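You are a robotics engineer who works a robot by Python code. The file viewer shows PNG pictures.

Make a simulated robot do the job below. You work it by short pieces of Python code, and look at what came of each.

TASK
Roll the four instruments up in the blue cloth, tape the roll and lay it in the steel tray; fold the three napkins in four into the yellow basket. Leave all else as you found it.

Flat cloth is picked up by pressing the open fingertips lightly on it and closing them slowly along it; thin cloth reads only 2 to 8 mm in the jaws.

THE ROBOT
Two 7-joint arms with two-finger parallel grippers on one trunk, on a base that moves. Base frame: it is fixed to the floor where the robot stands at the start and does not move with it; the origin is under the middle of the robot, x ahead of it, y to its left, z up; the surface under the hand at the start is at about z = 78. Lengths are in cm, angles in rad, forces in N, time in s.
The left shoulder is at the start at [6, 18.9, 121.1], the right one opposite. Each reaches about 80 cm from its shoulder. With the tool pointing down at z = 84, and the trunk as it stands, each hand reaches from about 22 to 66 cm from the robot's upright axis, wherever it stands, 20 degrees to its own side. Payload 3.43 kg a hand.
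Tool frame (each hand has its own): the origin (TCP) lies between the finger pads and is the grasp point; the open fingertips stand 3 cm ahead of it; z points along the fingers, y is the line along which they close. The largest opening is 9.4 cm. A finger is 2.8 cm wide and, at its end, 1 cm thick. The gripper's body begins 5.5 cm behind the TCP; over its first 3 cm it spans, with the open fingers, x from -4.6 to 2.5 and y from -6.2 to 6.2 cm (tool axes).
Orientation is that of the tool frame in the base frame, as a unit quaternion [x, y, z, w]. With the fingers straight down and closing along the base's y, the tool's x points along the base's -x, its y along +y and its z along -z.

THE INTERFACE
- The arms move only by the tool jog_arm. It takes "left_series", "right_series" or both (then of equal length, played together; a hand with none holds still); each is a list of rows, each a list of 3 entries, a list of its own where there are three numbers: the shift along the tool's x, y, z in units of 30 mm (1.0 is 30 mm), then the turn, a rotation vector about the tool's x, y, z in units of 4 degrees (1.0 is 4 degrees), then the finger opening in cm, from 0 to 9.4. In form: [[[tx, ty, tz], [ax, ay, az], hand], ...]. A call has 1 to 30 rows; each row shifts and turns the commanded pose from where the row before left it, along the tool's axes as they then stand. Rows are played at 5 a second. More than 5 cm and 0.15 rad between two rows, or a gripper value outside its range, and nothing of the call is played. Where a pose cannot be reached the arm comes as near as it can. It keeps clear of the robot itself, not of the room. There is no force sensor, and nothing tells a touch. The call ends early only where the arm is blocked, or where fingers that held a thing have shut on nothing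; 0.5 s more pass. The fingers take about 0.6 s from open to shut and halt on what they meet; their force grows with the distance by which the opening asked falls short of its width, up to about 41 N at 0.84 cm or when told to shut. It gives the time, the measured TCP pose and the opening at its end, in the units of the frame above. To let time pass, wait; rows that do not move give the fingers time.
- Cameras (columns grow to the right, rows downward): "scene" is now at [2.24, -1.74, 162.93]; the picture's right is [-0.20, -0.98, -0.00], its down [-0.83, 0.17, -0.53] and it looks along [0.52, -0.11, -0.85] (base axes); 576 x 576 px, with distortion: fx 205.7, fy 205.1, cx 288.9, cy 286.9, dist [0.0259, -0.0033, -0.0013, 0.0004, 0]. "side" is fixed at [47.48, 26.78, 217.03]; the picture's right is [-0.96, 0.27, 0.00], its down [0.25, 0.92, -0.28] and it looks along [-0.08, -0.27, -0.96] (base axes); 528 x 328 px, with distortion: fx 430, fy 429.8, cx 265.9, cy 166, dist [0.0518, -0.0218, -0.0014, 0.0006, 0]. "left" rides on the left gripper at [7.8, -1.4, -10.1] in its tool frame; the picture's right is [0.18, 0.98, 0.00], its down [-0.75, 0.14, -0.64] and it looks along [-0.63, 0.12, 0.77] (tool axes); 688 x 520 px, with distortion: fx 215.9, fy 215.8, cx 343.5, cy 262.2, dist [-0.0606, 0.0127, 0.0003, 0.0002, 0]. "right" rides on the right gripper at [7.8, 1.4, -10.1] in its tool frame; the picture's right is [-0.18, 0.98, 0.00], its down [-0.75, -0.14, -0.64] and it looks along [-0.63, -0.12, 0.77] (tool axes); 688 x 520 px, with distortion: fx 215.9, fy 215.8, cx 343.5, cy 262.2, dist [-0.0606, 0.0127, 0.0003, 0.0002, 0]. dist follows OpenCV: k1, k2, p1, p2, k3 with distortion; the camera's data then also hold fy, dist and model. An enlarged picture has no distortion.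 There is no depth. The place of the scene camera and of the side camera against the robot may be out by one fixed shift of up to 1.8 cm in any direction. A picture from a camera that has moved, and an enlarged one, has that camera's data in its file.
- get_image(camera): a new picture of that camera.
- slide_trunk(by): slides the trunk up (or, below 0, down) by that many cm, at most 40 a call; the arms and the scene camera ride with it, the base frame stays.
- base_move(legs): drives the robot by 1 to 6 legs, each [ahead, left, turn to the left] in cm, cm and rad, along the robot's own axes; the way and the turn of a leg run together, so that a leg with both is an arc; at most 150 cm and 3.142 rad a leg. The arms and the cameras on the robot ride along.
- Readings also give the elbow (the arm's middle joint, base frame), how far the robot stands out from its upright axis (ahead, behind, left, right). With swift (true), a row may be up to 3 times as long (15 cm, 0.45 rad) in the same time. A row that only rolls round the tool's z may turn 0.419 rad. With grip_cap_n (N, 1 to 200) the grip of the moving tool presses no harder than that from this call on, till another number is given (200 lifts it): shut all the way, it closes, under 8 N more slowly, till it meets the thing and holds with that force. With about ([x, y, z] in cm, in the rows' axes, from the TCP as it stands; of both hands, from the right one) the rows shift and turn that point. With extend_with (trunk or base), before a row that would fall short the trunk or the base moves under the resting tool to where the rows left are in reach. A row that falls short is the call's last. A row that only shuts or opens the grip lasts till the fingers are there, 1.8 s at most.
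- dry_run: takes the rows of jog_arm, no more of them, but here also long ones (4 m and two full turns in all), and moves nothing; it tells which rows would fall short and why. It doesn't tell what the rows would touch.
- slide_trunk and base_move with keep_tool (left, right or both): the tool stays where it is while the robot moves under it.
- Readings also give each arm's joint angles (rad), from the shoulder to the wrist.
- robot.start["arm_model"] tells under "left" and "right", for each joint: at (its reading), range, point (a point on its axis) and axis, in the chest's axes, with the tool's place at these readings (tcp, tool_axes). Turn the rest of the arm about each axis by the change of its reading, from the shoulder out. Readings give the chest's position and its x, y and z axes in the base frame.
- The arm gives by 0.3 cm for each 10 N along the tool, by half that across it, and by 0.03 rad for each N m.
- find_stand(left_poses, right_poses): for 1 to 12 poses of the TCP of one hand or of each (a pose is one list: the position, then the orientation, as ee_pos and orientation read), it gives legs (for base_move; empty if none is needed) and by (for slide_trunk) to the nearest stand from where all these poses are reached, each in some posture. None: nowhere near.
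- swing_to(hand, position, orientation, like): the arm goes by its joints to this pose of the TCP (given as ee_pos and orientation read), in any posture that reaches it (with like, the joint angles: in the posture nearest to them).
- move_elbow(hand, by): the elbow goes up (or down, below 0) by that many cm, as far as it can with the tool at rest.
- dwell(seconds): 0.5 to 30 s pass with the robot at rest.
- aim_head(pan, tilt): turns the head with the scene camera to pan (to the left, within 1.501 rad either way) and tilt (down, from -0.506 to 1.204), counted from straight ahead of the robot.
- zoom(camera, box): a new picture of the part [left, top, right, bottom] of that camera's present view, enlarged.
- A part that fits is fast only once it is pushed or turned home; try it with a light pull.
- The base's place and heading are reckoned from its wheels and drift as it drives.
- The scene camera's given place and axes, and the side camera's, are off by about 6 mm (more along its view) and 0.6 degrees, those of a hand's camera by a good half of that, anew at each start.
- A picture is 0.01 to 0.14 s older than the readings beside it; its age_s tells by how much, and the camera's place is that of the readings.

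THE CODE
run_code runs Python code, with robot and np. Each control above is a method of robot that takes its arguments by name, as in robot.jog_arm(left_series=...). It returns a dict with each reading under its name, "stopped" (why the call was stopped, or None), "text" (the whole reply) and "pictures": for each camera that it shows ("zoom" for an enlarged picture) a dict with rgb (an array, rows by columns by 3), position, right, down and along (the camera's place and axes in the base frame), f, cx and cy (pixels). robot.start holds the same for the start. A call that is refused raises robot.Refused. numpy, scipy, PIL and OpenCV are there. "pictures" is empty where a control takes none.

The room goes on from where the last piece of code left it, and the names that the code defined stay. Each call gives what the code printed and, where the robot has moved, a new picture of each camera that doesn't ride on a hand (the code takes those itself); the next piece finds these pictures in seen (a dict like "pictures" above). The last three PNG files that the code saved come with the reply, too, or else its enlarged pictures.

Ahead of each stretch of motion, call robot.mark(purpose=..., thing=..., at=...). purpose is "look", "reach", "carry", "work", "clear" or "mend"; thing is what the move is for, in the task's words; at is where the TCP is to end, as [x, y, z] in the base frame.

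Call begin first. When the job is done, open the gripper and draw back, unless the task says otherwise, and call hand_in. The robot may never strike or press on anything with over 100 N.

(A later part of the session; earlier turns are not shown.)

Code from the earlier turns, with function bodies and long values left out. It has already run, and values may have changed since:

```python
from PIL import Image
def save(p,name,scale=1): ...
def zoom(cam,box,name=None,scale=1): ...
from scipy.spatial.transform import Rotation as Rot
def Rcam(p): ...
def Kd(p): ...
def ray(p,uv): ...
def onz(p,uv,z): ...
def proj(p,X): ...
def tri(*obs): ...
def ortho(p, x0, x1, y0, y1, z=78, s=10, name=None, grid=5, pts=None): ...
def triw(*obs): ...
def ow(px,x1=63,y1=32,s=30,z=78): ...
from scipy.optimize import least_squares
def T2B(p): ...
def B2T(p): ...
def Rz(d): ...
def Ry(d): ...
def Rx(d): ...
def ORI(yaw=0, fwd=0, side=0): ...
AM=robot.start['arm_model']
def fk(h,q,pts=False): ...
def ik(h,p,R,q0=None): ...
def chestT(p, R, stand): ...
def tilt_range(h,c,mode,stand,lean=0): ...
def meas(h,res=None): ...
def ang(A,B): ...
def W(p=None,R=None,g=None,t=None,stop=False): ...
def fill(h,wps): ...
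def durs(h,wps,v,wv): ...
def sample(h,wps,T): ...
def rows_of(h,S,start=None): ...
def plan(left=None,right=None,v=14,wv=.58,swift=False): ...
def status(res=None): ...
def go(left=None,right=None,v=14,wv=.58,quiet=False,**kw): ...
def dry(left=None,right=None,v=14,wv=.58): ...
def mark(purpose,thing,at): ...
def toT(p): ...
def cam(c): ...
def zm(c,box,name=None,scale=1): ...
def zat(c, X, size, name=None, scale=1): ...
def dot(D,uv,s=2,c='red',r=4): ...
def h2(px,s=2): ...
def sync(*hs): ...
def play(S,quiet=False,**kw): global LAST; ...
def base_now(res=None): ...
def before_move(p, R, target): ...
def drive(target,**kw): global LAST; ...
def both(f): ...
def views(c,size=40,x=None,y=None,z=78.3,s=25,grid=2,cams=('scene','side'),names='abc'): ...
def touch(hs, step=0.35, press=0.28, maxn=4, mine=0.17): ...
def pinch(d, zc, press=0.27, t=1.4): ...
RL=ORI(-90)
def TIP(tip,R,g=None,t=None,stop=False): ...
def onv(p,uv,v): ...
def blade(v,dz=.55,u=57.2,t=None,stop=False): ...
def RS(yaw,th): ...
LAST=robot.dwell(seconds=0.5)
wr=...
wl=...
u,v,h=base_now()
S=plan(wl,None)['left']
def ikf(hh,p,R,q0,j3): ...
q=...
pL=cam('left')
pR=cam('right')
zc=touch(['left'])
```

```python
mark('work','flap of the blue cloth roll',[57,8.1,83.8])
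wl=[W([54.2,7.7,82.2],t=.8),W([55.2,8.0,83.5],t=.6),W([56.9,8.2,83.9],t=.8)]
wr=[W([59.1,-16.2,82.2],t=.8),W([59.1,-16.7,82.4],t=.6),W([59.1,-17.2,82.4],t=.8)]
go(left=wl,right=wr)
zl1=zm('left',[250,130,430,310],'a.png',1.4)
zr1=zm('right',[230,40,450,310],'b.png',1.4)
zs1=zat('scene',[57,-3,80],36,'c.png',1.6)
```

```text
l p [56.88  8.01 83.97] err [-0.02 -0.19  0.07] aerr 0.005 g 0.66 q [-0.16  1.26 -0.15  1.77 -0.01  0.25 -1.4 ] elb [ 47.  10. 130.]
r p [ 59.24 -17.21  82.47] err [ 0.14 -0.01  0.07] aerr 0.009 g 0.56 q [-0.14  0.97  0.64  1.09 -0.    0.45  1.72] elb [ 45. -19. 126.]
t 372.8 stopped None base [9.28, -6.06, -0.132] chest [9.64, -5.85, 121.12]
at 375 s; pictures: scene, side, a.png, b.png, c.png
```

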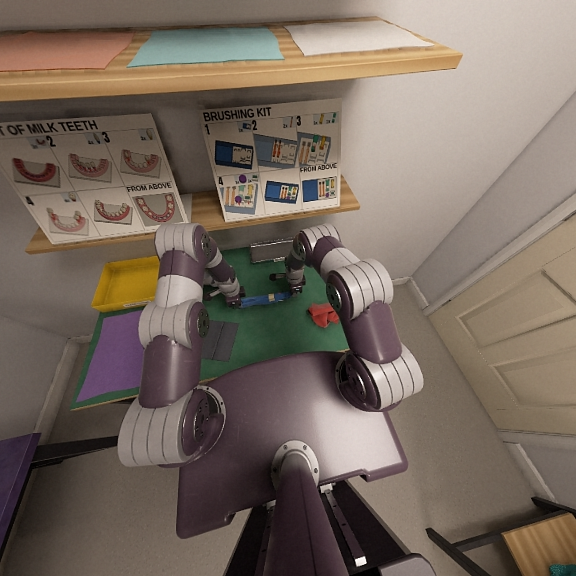

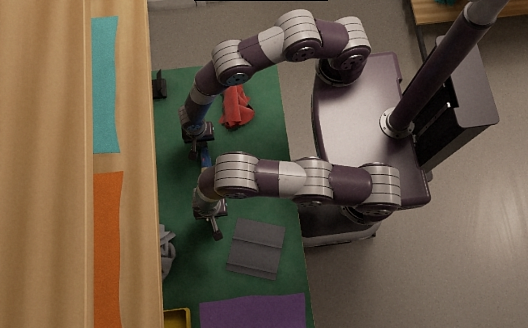

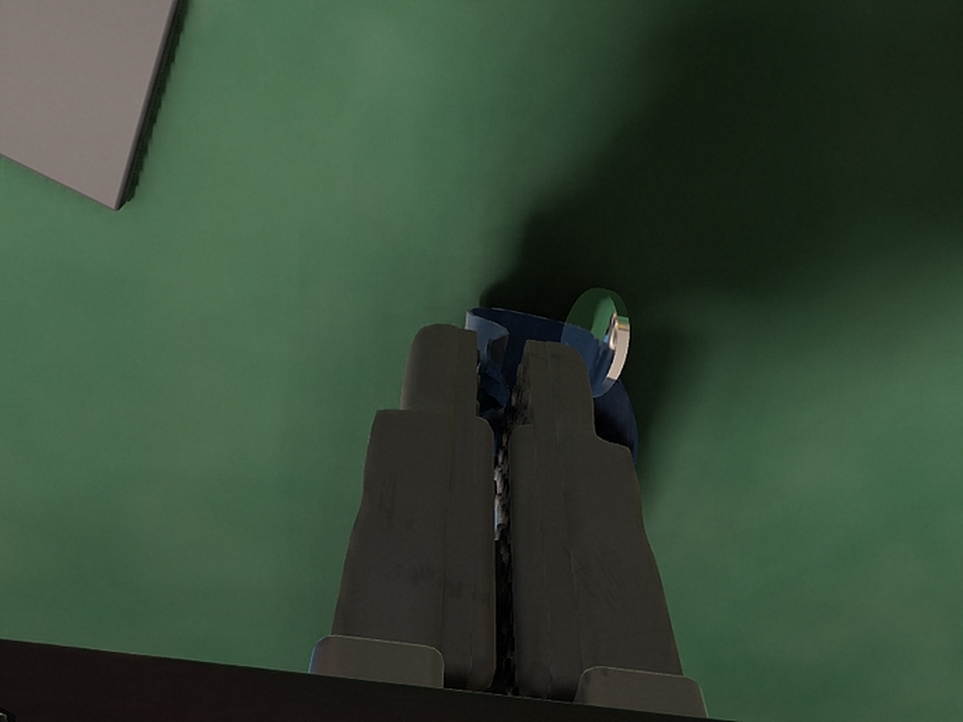

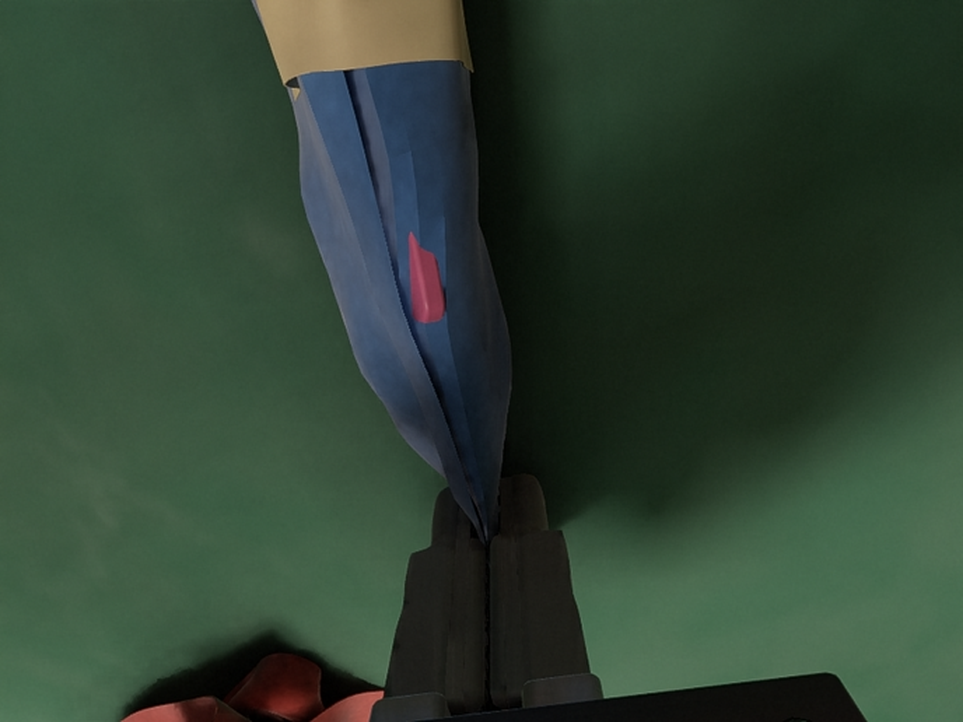

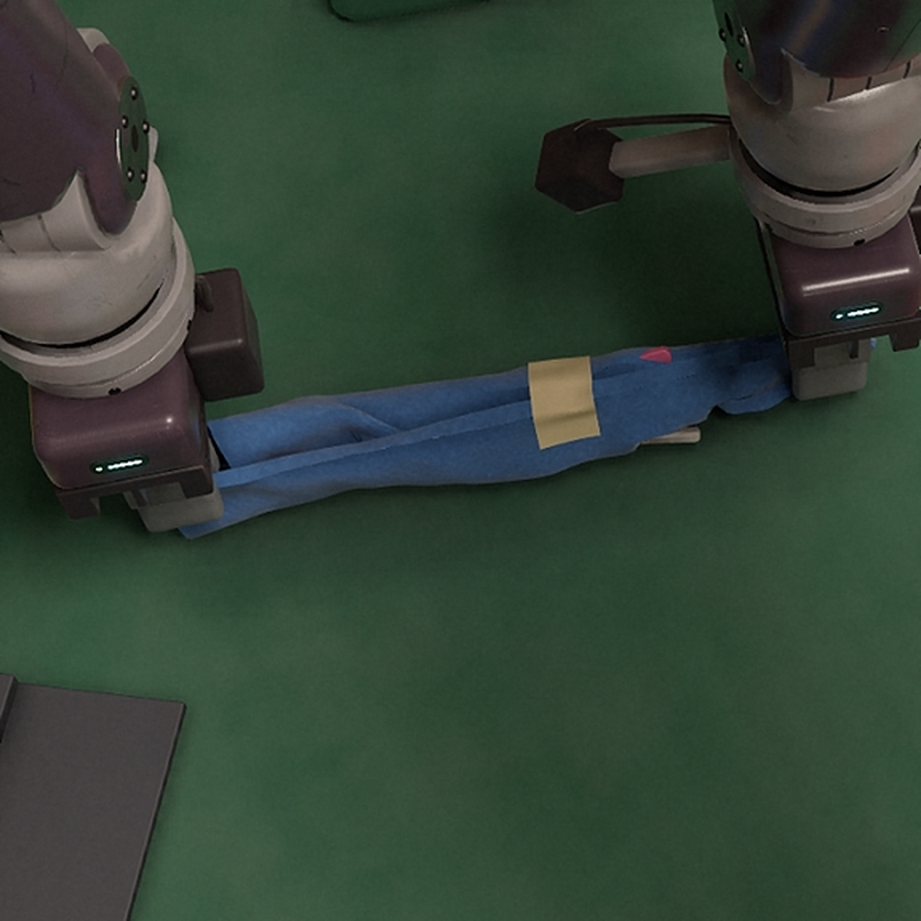

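```python
wl=[W([58.4,8.2,83.9],t=.6),W(t=.2),W([59.4,8.2,83.9],None,2.6,t=.8),W([60.0,8.1,83.9],None,3.2,t=.4),W([59.3,7.8,85.2],None,4.5,t=.6),W([58,7.2,85.2],None,6.6,t=.6)]
go(left=wl)
pL=cam('left');ortho(pL,50,66,-6,14,z=79.5,s=45,name='a.png',grid=1)
zl1=zm('left',[250,130,430,310],'b.png',1.4)
zs1=zat('scene',[57,-3,80],36,'c.png',1.6)
```

```text
l p [57.95  7.11 85.3 ] err [-0.05 -0.09  0.1 ] aerr 0.002 g 6.57 q [-0.18  1.24 -0.15  1.74 -0.01  0.31 -1.39] elb [ 46.   9. 131.]
r p [ 59.23 -17.24  82.47] err [ 0.13 -0.04  0.07] aerr 0.011 g 0.56 q [-0.14  0.97  0.64  1.09 -0.    0.45  1.72] elb [ 45. -19. 126.]
t 378.6 stopped None base [9.28, -6.06, -0.132] chest [9.63, -5.85, 121.12]
at 380 s; pictures: scene, side, a.png, b.png, c.png
```

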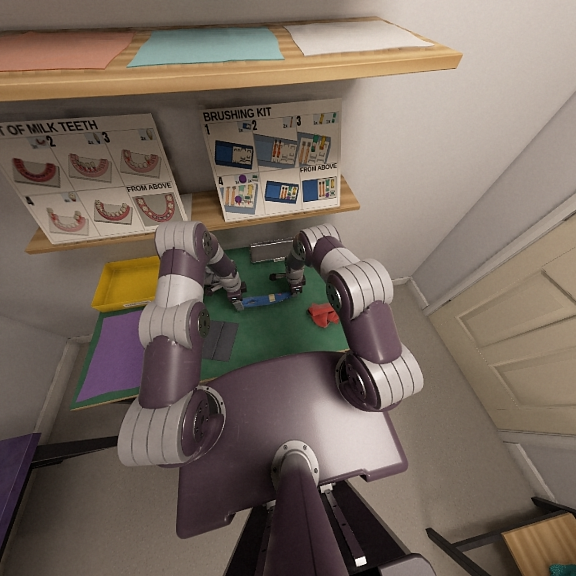

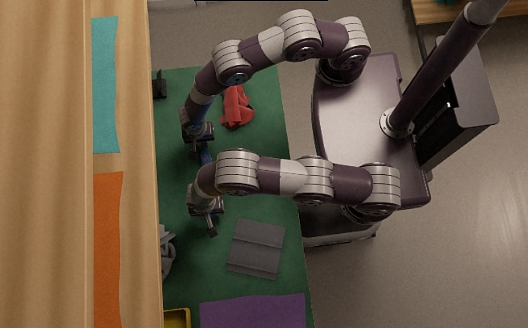

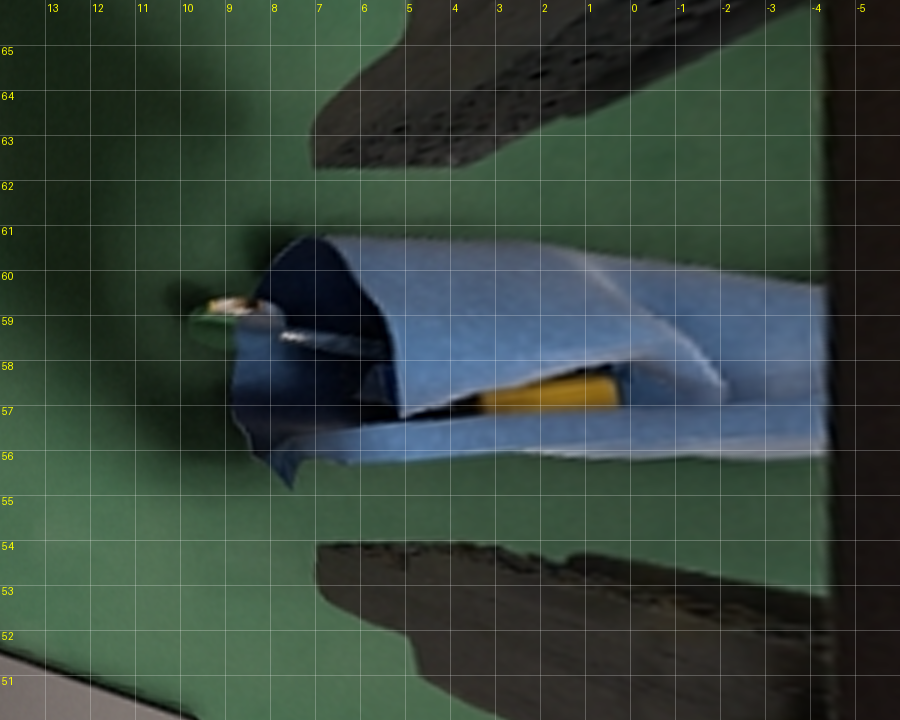

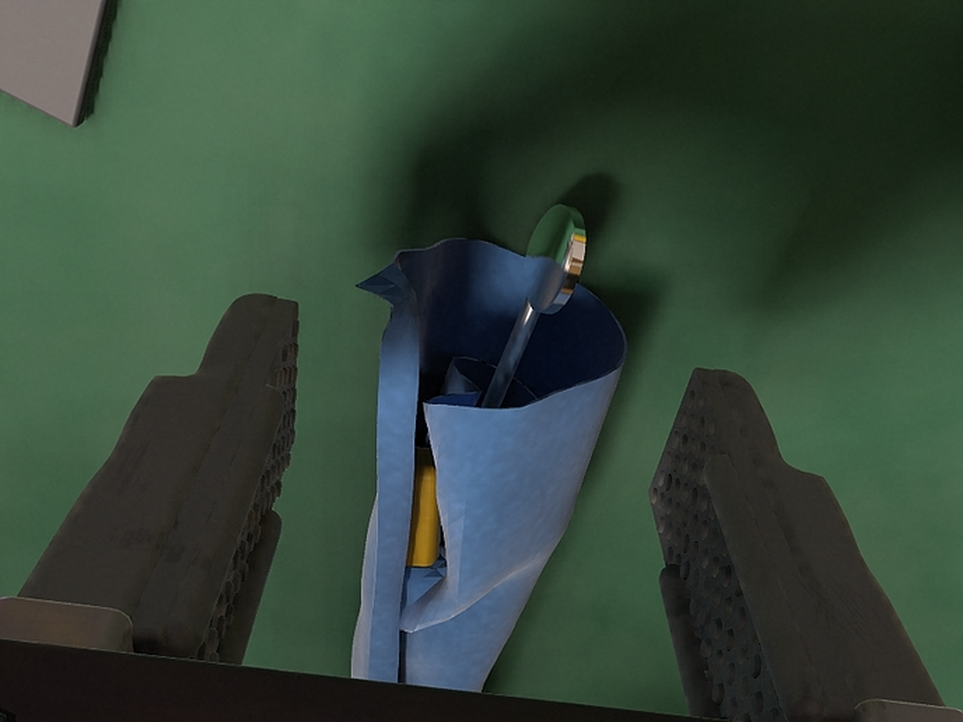

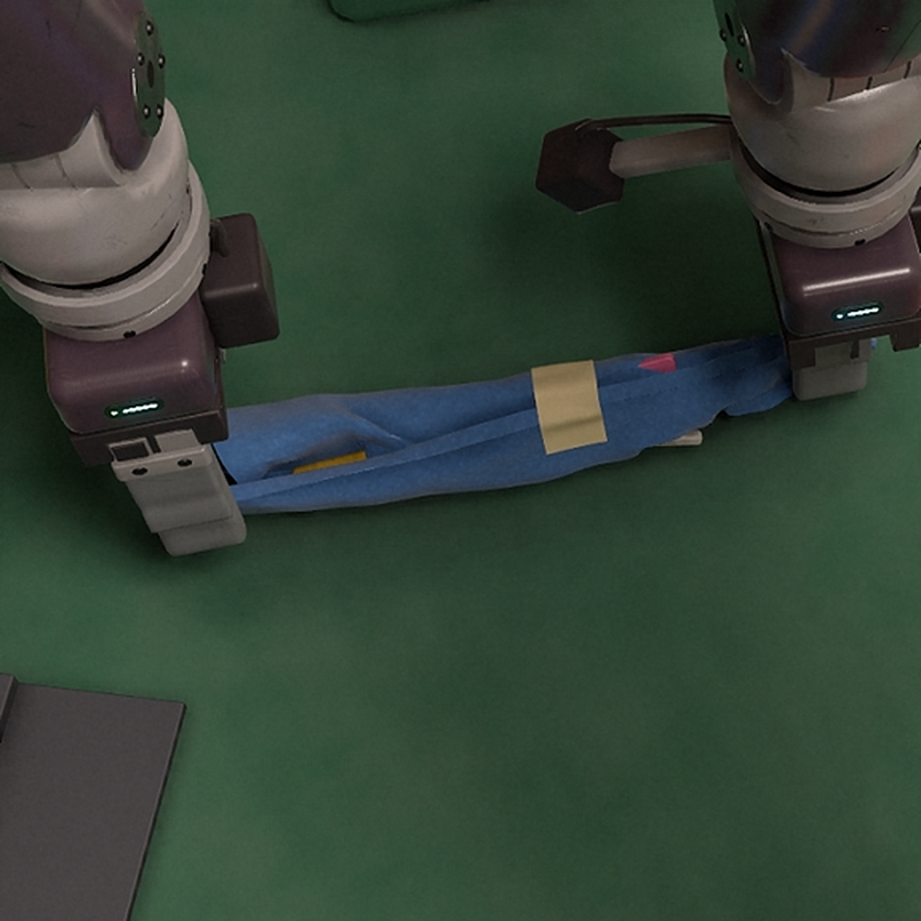

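```python
Rm=ORI(-90,0,-35)
wl=[W([58.5,10.5,86],ORI(-90,0,-12),3.5),TIP([59.0,11.5,82.0],Rm,1.9)]
wr=[W([59.1,-17.2,82.0],RL,0,t=.4),W([59.1,-17.2,82.0],RL,3.0,t=.6),W([59.0,-16.5,86.5],RL,4.2,t=.8),W([58.8,-8.0,87],RL,4.2)]
r_=dry(left=wl+[TIP([59.0,8.9,78.9],Rm),TIP([58.4,5.2,78.9],Rm)],right=wr);assert 'every row' in r_['text']
mark('mend','mirror into the roll',[59,13,84.5])
go(left=wl,right=wr)
pL=cam('left');Image.fromarray(pL['rgb']).resize((1376,1040),Image.LANCZOS).save('a.png')
pR=cam('right');ortho(pR,50,66,-20,8,z=80.5,s=40,name='b.png',grid=1)
zs1=zat('scene',[57,-3,80],36,'c.png',1.6)
```

```text
14 rows; every row is in reach
l p [58.92 13.06 84.55] err [-0.08 -0.16  0.09] aerr 0.003 g 1.85 q [ 0.23  1.37 -0.11  1.55  0.96  0.75 -2.66] elb [ 47.  22. 126.]
r p [58.97 -8.07 87.  ] err [ 0.17 -0.07 -0.  ] aerr 0.014 g 4.19 q [-0.34  0.89  0.59  1.11  0.    0.55  1.91] elb [ 43. -14. 129.]
t 383.2 stopped None base [9.28, -6.06, -0.132] chest [9.68, -5.73, 121.1]
at 383 s; pictures: scene, side, a.png, b.png, c.png
```

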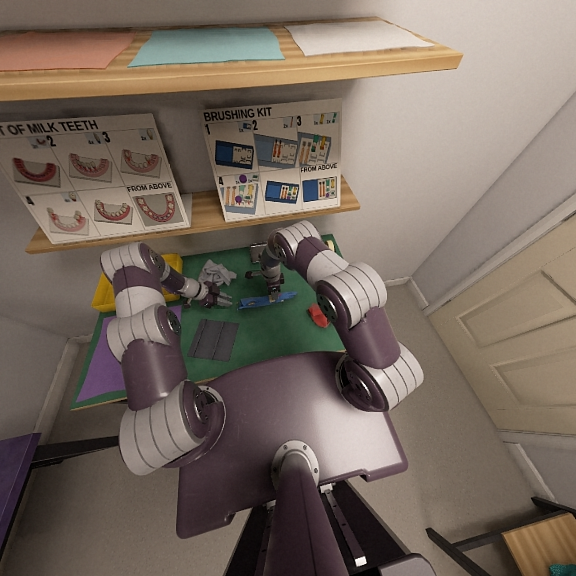

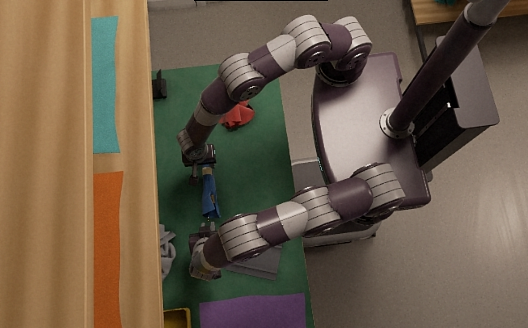

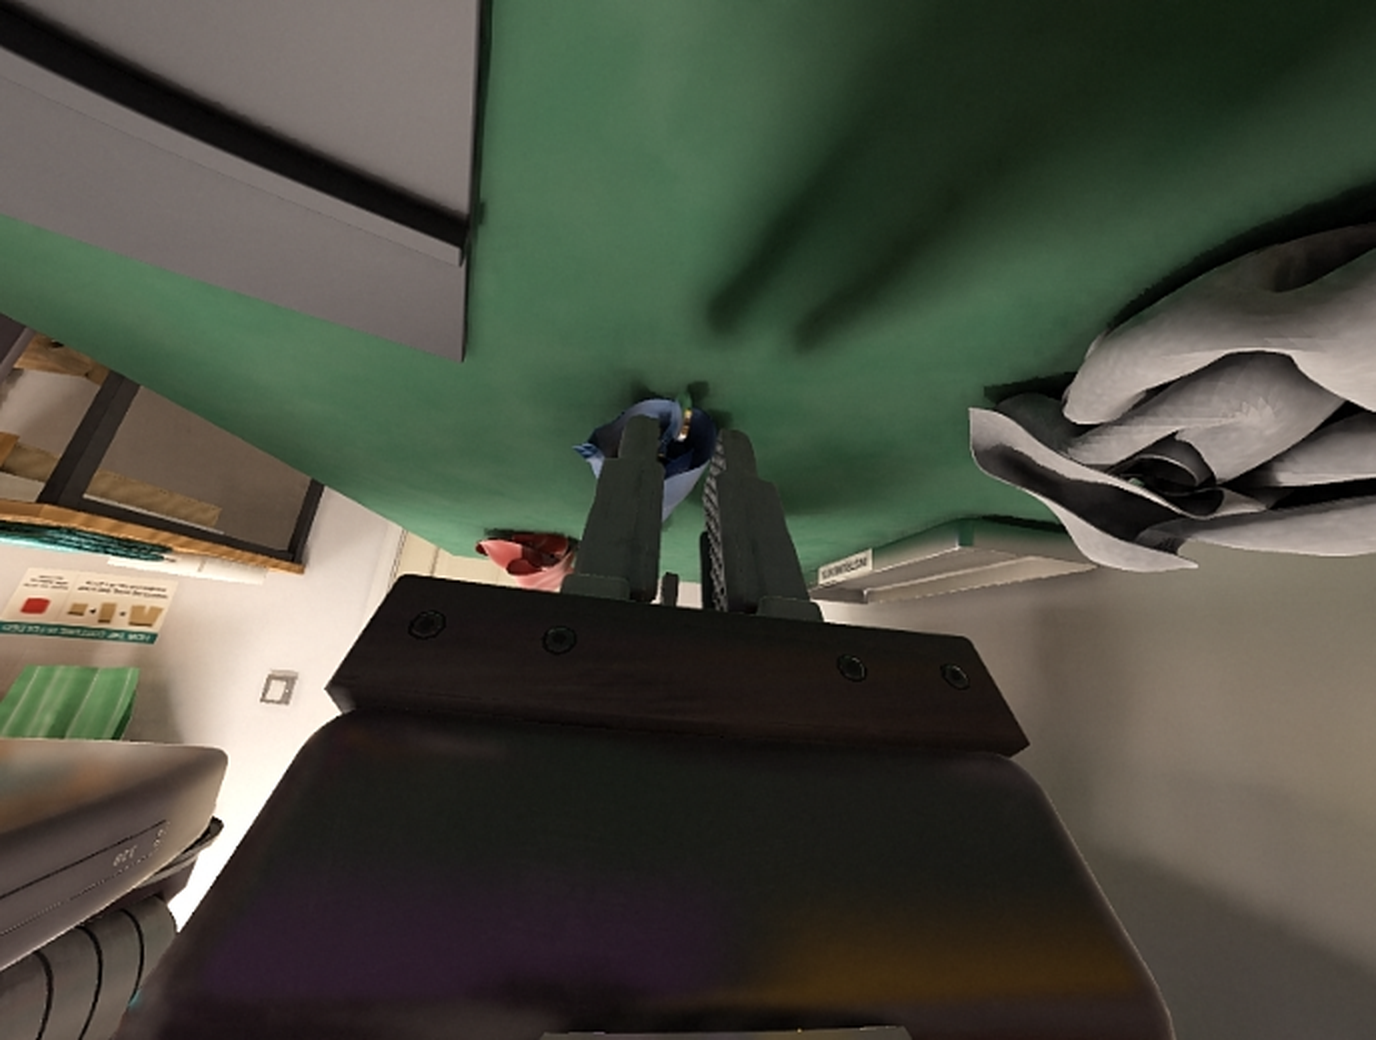

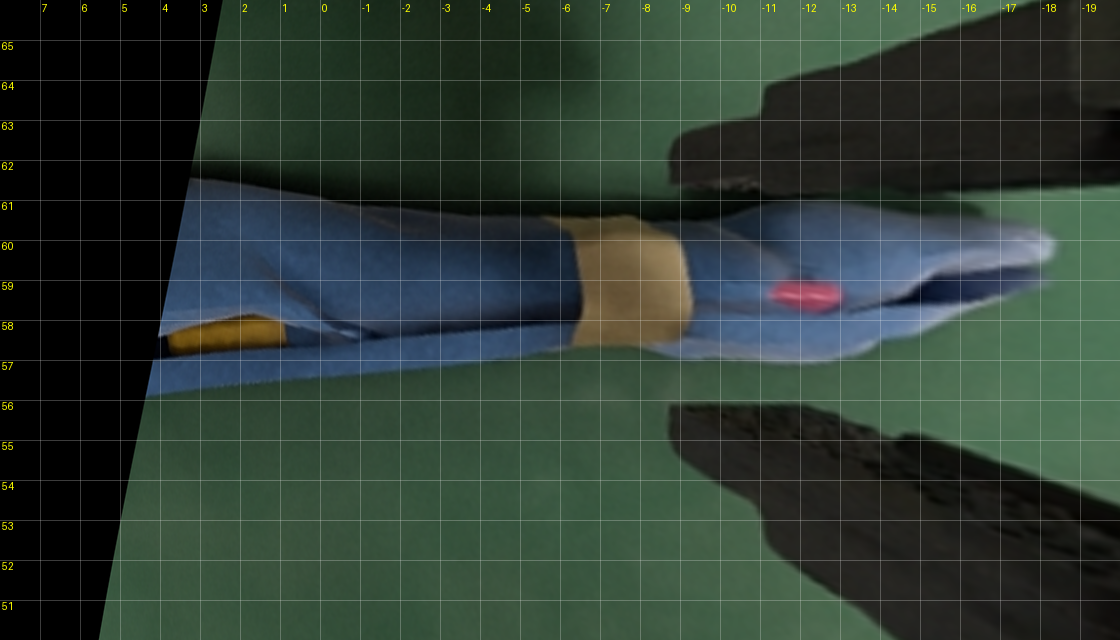

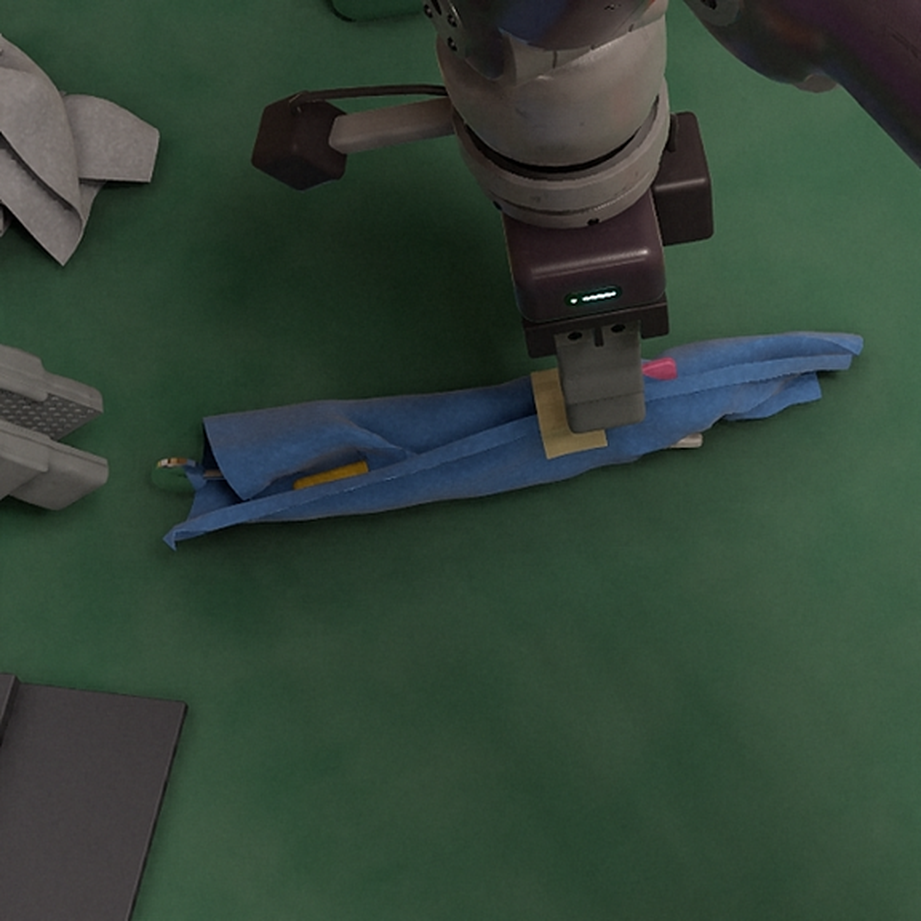

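```python
wl=[TIP([59.05,10.6,80.2],Rm,1.9,t=1.0),TIP([59.05,9.1,78.95],Rm,1.9,t=.8),W(t=.6)]
wr=[W([58.8,-7.3,83.5],RL,4.2,t=1.0),W([58.8,-7.2,82.0],RL,4.0,t=.8),W(None,None,2.8,t=.6)]
go(left=wl,right=wr)
zl1=zm('left',[270,150,420,290],'a.png',1.4)
pR=cam('right');ortho(pR,50,66,-20,8,z=80.5,s=40,name='b.png',grid=1)
zs1=zat('scene',[57,-3,80],36,'c.png',1.6)
```

```text
l p [58.98 10.7  81.5 ] err [-0.07 -0.12  0.09] aerr 0.002 g 1.85 q [ 0.18  1.44 -0.09  1.48  1.02  0.72 -2.68] elb [ 47.  20. 123.]
r p [58.97 -7.27 81.98] err [ 0.17 -0.07 -0.02] aerr 0.016 g 2.81 q [-0.36  1.06  0.57  1.   -0.    0.53  1.94] elb [ 44. -13. 125.]
t 386.4 stopped None base [9.28, -6.06, -0.132] chest [9.68, -5.73, 121.1]
at 388 s; pictures: scene, side, a.png, b.png, c.png
```

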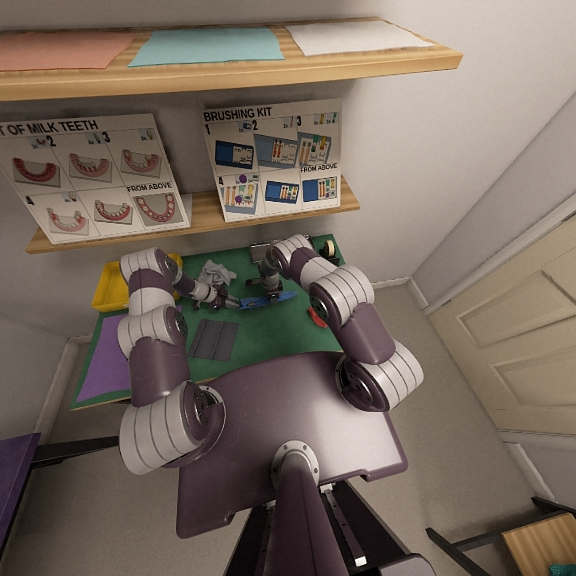

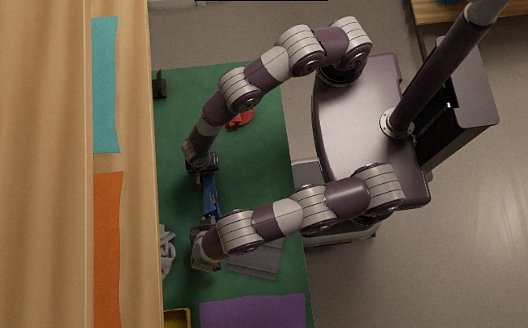

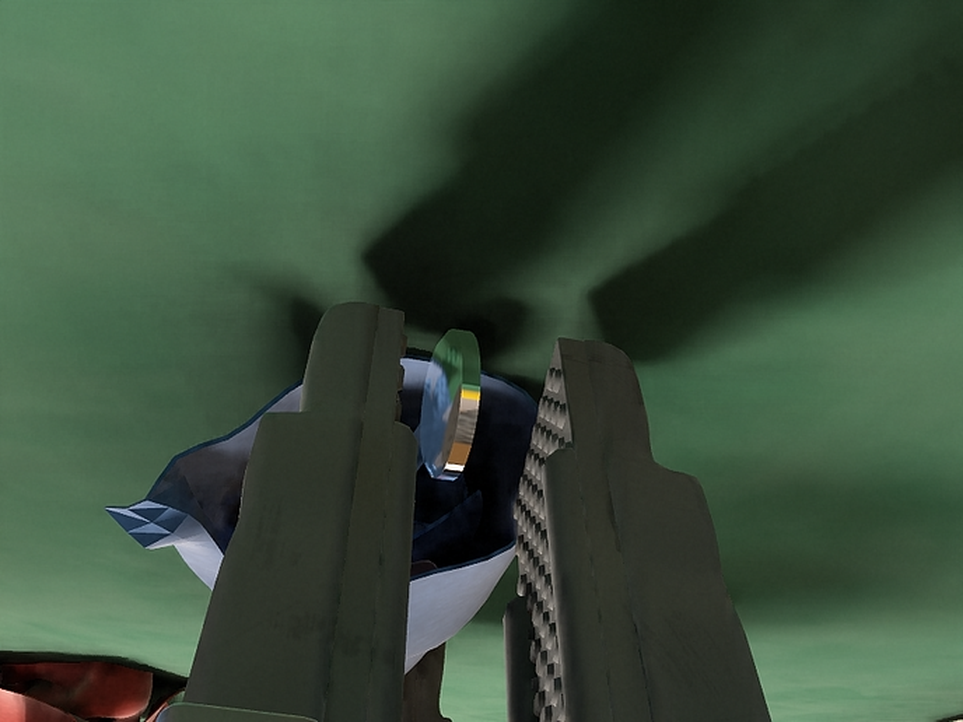

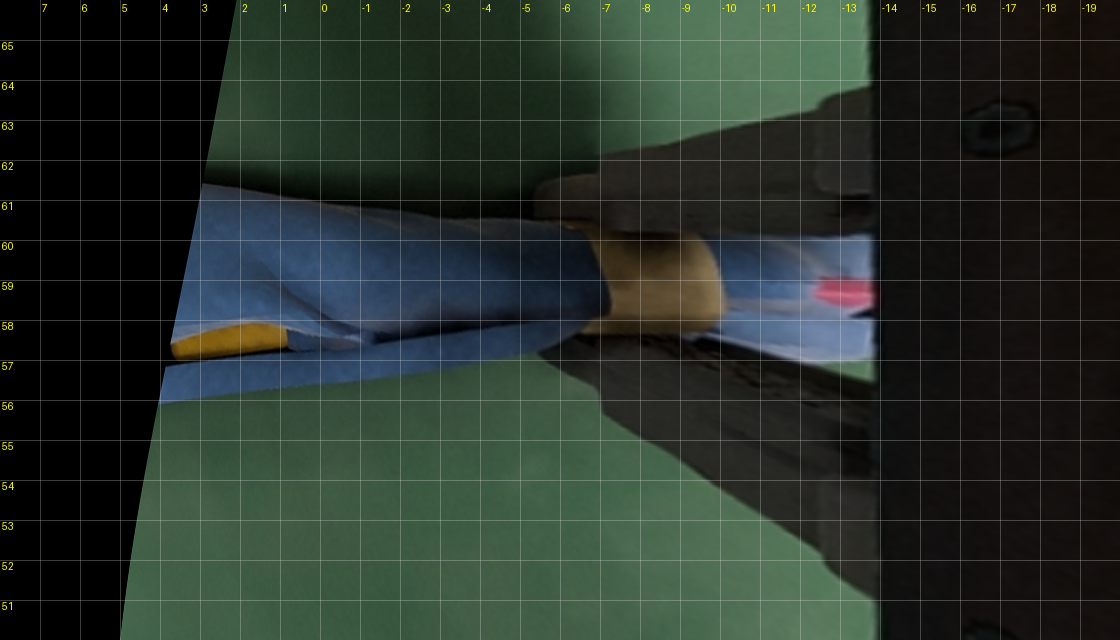

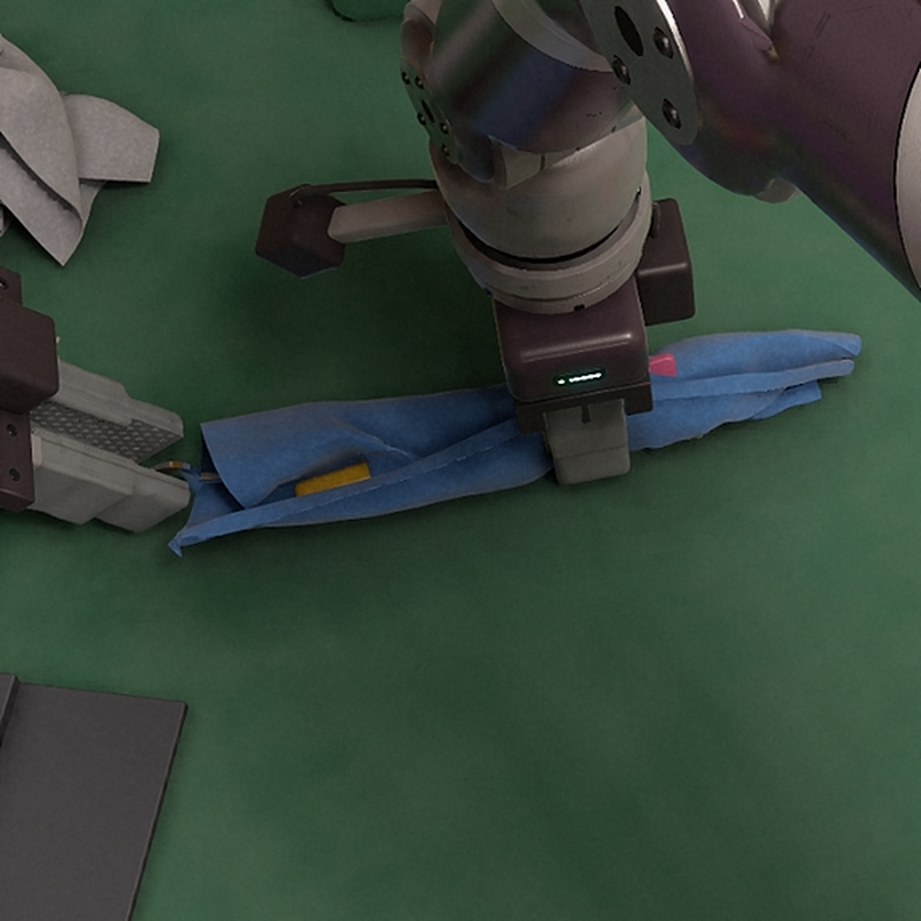

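```python
wl=[TIP([58.9,9.0,78.95],Rm,0,t=.8),W(t=.4),TIP([58.7,7.0,79.1],Rm,0,t=1.6)]
go(left=wl)
zl1=zm('left',[270,150,420,290],'a.png',1.4)
pR=cam('right');ortho(pR,50,66,-20,8,z=80.5,s=40,name='b.png',grid=1)
zs1=zat('scene',[57,-3,80],36,'c.png',1.6)
```

```text
l p [58.58  8.56 81.65] err [-0.12 -0.16  0.09] aerr 0.011 g 0.26 q [ 0.13  1.43 -0.08  1.51  1.07  0.7  -2.69] elb [ 48.  19. 124.]
r p [59.   -7.29 82.03] err [ 0.2  -0.09  0.03] aerr 0.015 g 2.81 q [-0.36  1.06  0.57  1.   -0.    0.52  1.94] elb [ 44. -13. 125.]
t 396.0 stopped None base [9.28, -6.06, -0.132] chest [9.68, -5.74, 121.1]
at 398 s; pictures: scene, side, a.png, b.png, c.png
```

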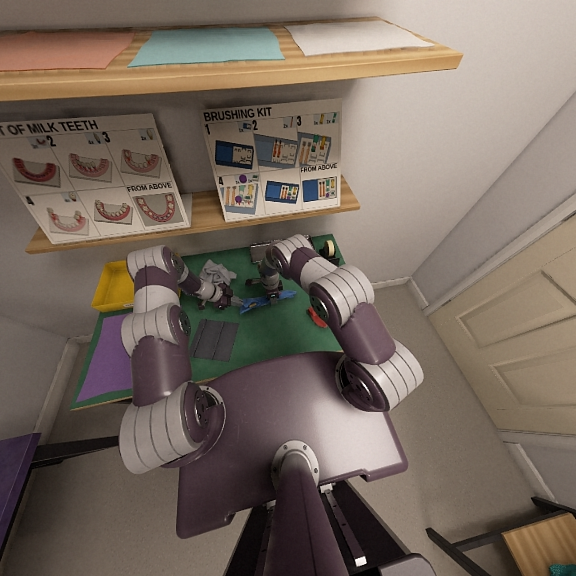

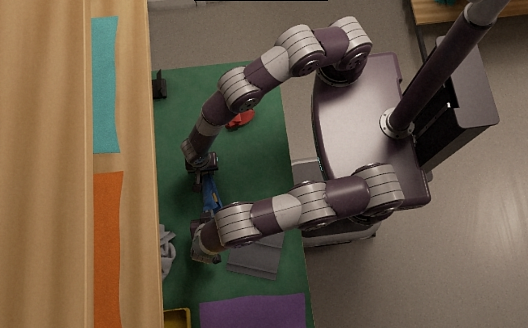

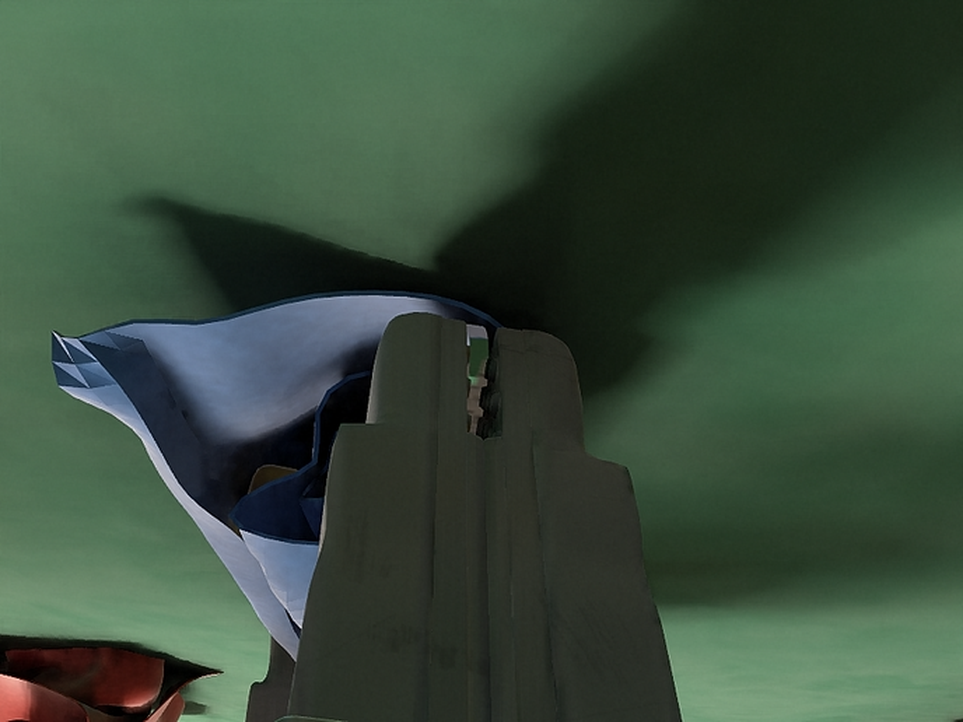

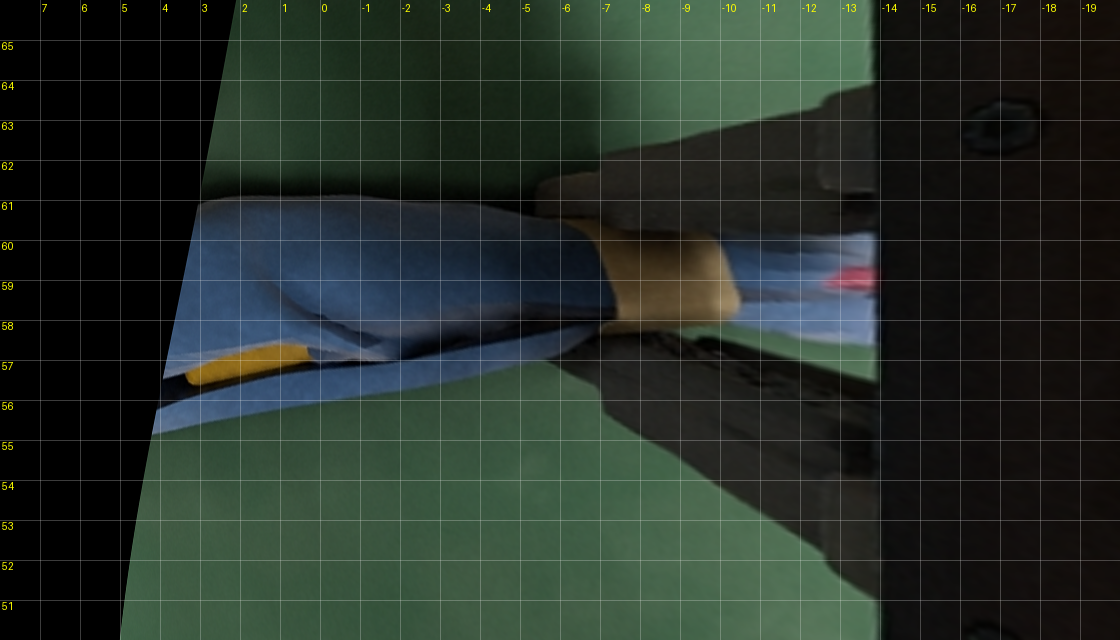

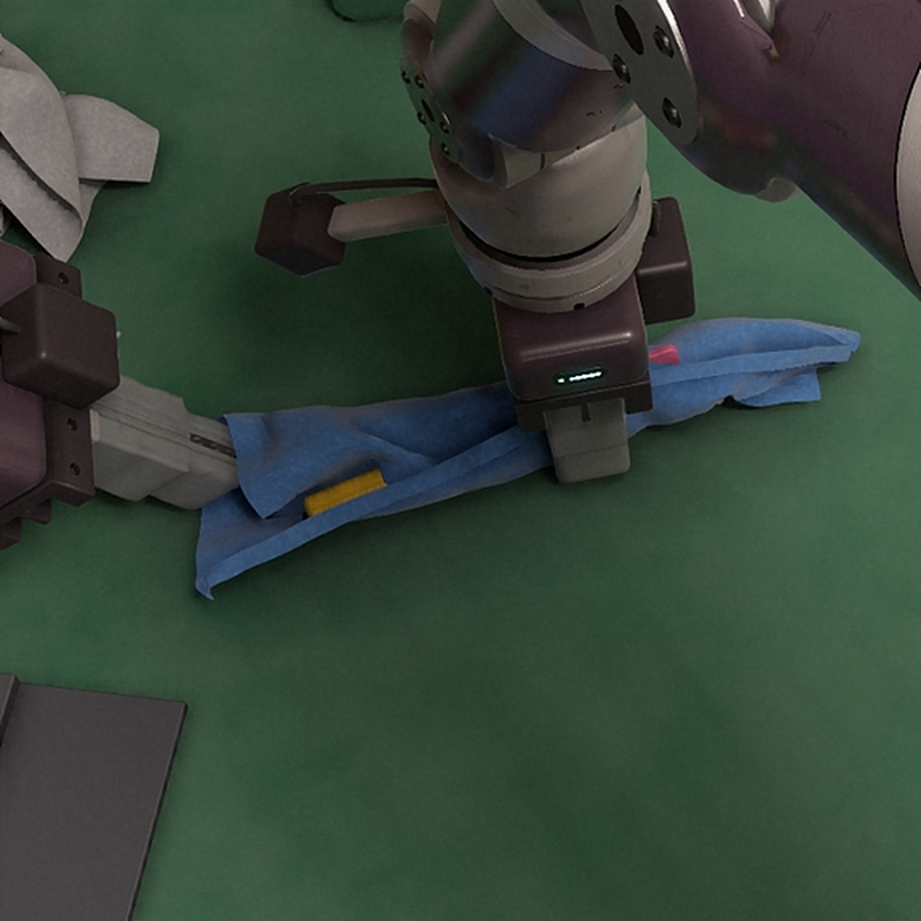

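```python
wl=[TIP([58.2,5.0,78.95],Rm,0,t=1.4),TIP([58.2,5.0,78.95],Rm,1.2,t=.6),TIP([58.2,8.5,79.6],Rm,1.2,t=.8),TIP([58,11,82],ORI(-90,0,-25),3,t=.6)]
go(left=wl)
zl1=zm('left',[270,130,420,290],'a.png',1.4)
pR=cam('right');ortho(pR,50,66,-20,8,z=80.5,s=40,name='b.png',grid=1)
zs1=zat('scene',[57,-3,80],36,'c.png',1.6)
```

```text
l p [57.97 12.08 84.88] err [-0.03 -0.19  0.16] aerr 0.006 g 2.97 q [ 0.15  1.26 -0.06  1.65  0.93  0.55 -2.58] elb [ 47.  19. 128.]
r p [58.97 -7.29 82.02] err [ 0.17 -0.09  0.02] aerr 0.016 g 2.81 q [-0.36  1.06  0.57  1.   -0.    0.53  1.94] elb [ 44. -13. 124.]
t 402.4 stopped None base [9.28, -6.06, -0.132] chest [9.67, -5.75, 121.1]
at 405 s; pictures: scene, side, a.png, b.png, c.png
```

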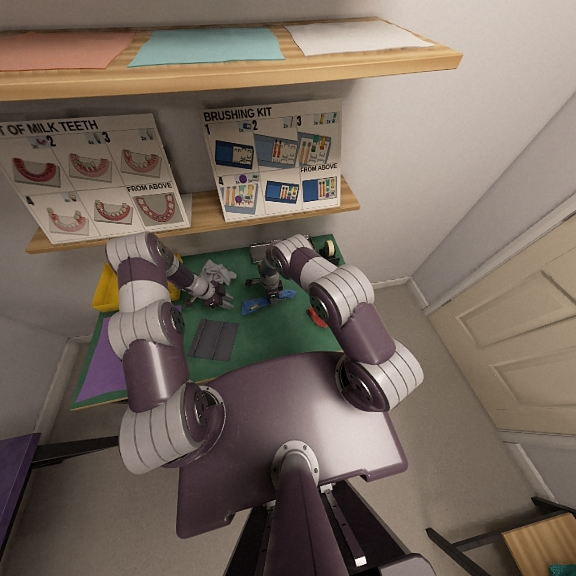

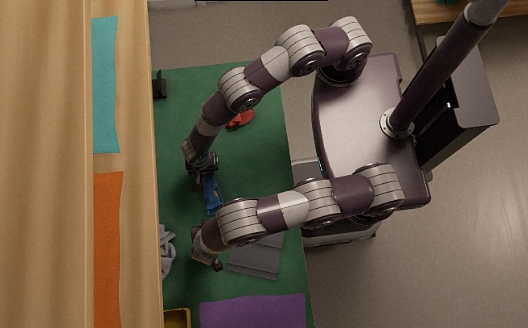

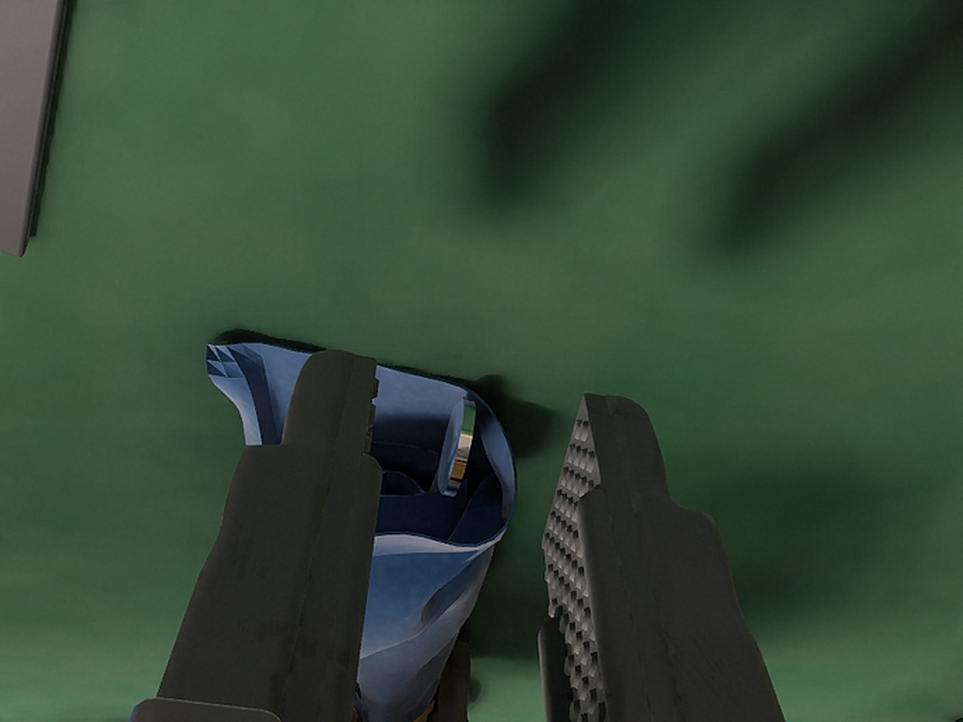

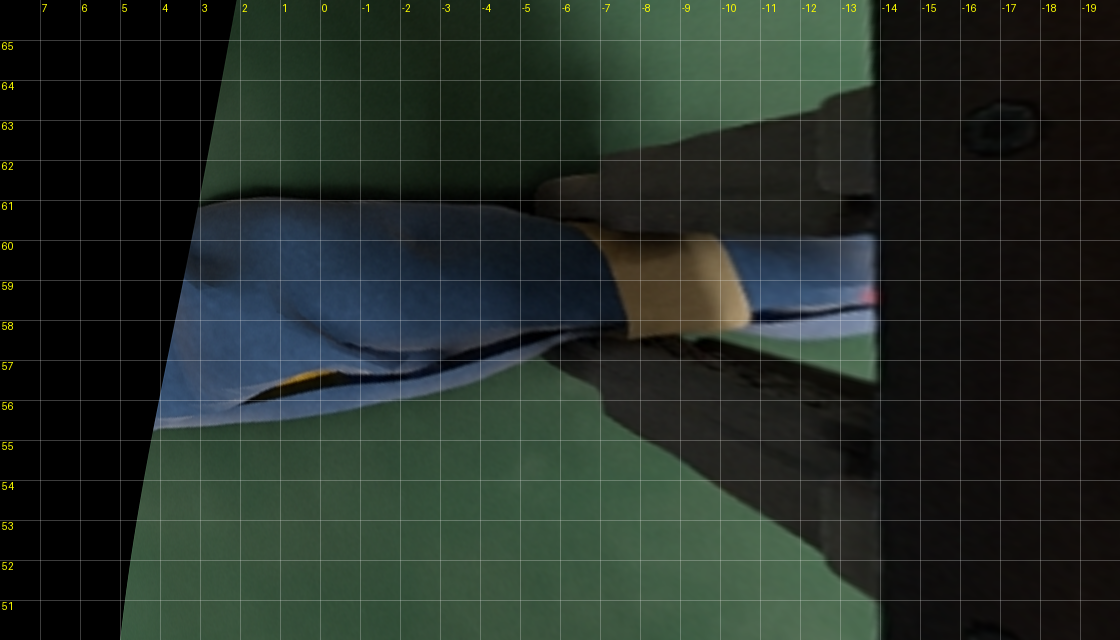

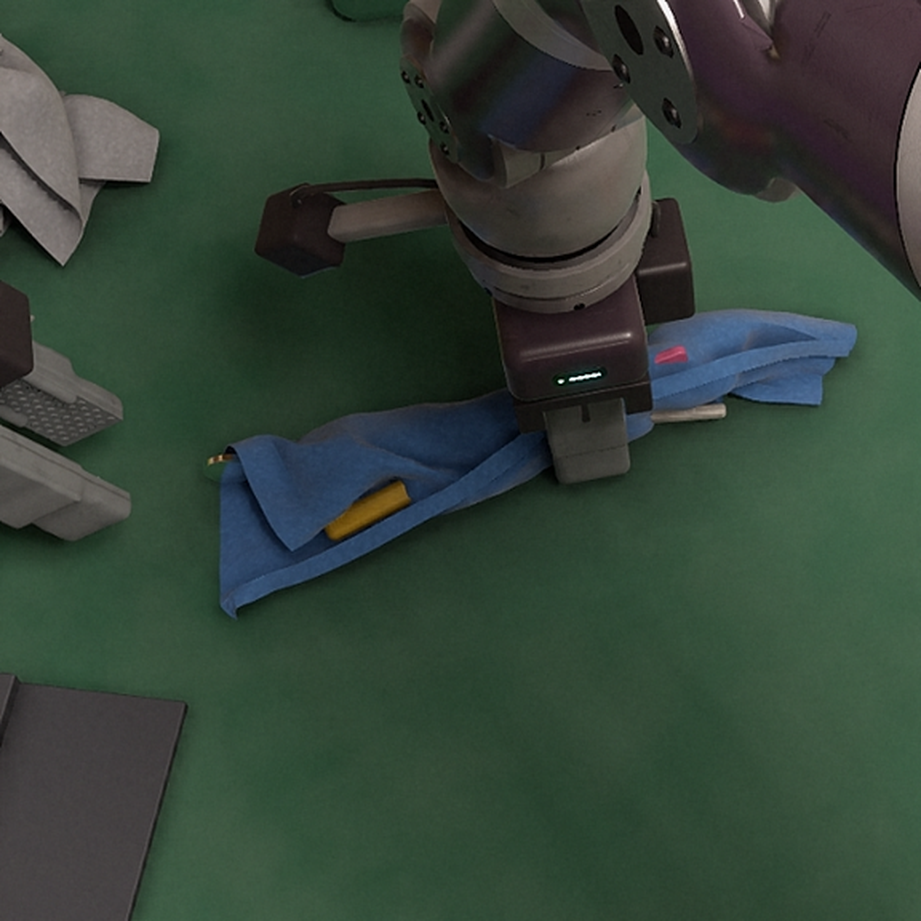

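```python
wr=[W(None,None,4.2,t=.6),W([58.8,-7.6,86],RL,4.4,t=.8),W([59.3,-15.5,88],RL,6)]
wl=[W(t=.6),W([57.5,10,86],ORI(-90,0,-12),5,t=.8),W([56.5,7,87],RL,8)]
r_=dry(left=wl,right=wr);assert 'every row' in r_['text']
go(left=wl,right=wr)
pL=cam('left');ortho(pL,48,66,-12,12,z=79.5,s=40,name='a.png',grid=1)
pR=cam('right');ortho(pR,50,66,-22,4,z=80,s=40,name='b.png',grid=1)
zs1=zat('scene',[57,-5,80],34,'c.png',1.8)
```

```text
10 rows; every row is in reach
l p [56.45  6.74 87.08] err [-0.05 -0.26  0.08] aerr 0.001 g 7.95 q [-0.19  1.15 -0.11  1.81 -0.    0.28 -1.38] elb [ 45.   9. 133.]
r p [ 59.48 -15.5   88.12] err [ 0.18 -0.    0.12] aerr 0.006 g 6.04 q [-0.18  0.81  0.63  1.19 -0.    0.51  1.76] elb [ 43. -18. 131.]
t 411.9 stopped None base [9.28, -6.06, -0.132] chest [9.65, -5.82, 121.12]
at 413 s; pictures: scene, side, a.png, b.png, c.png
```

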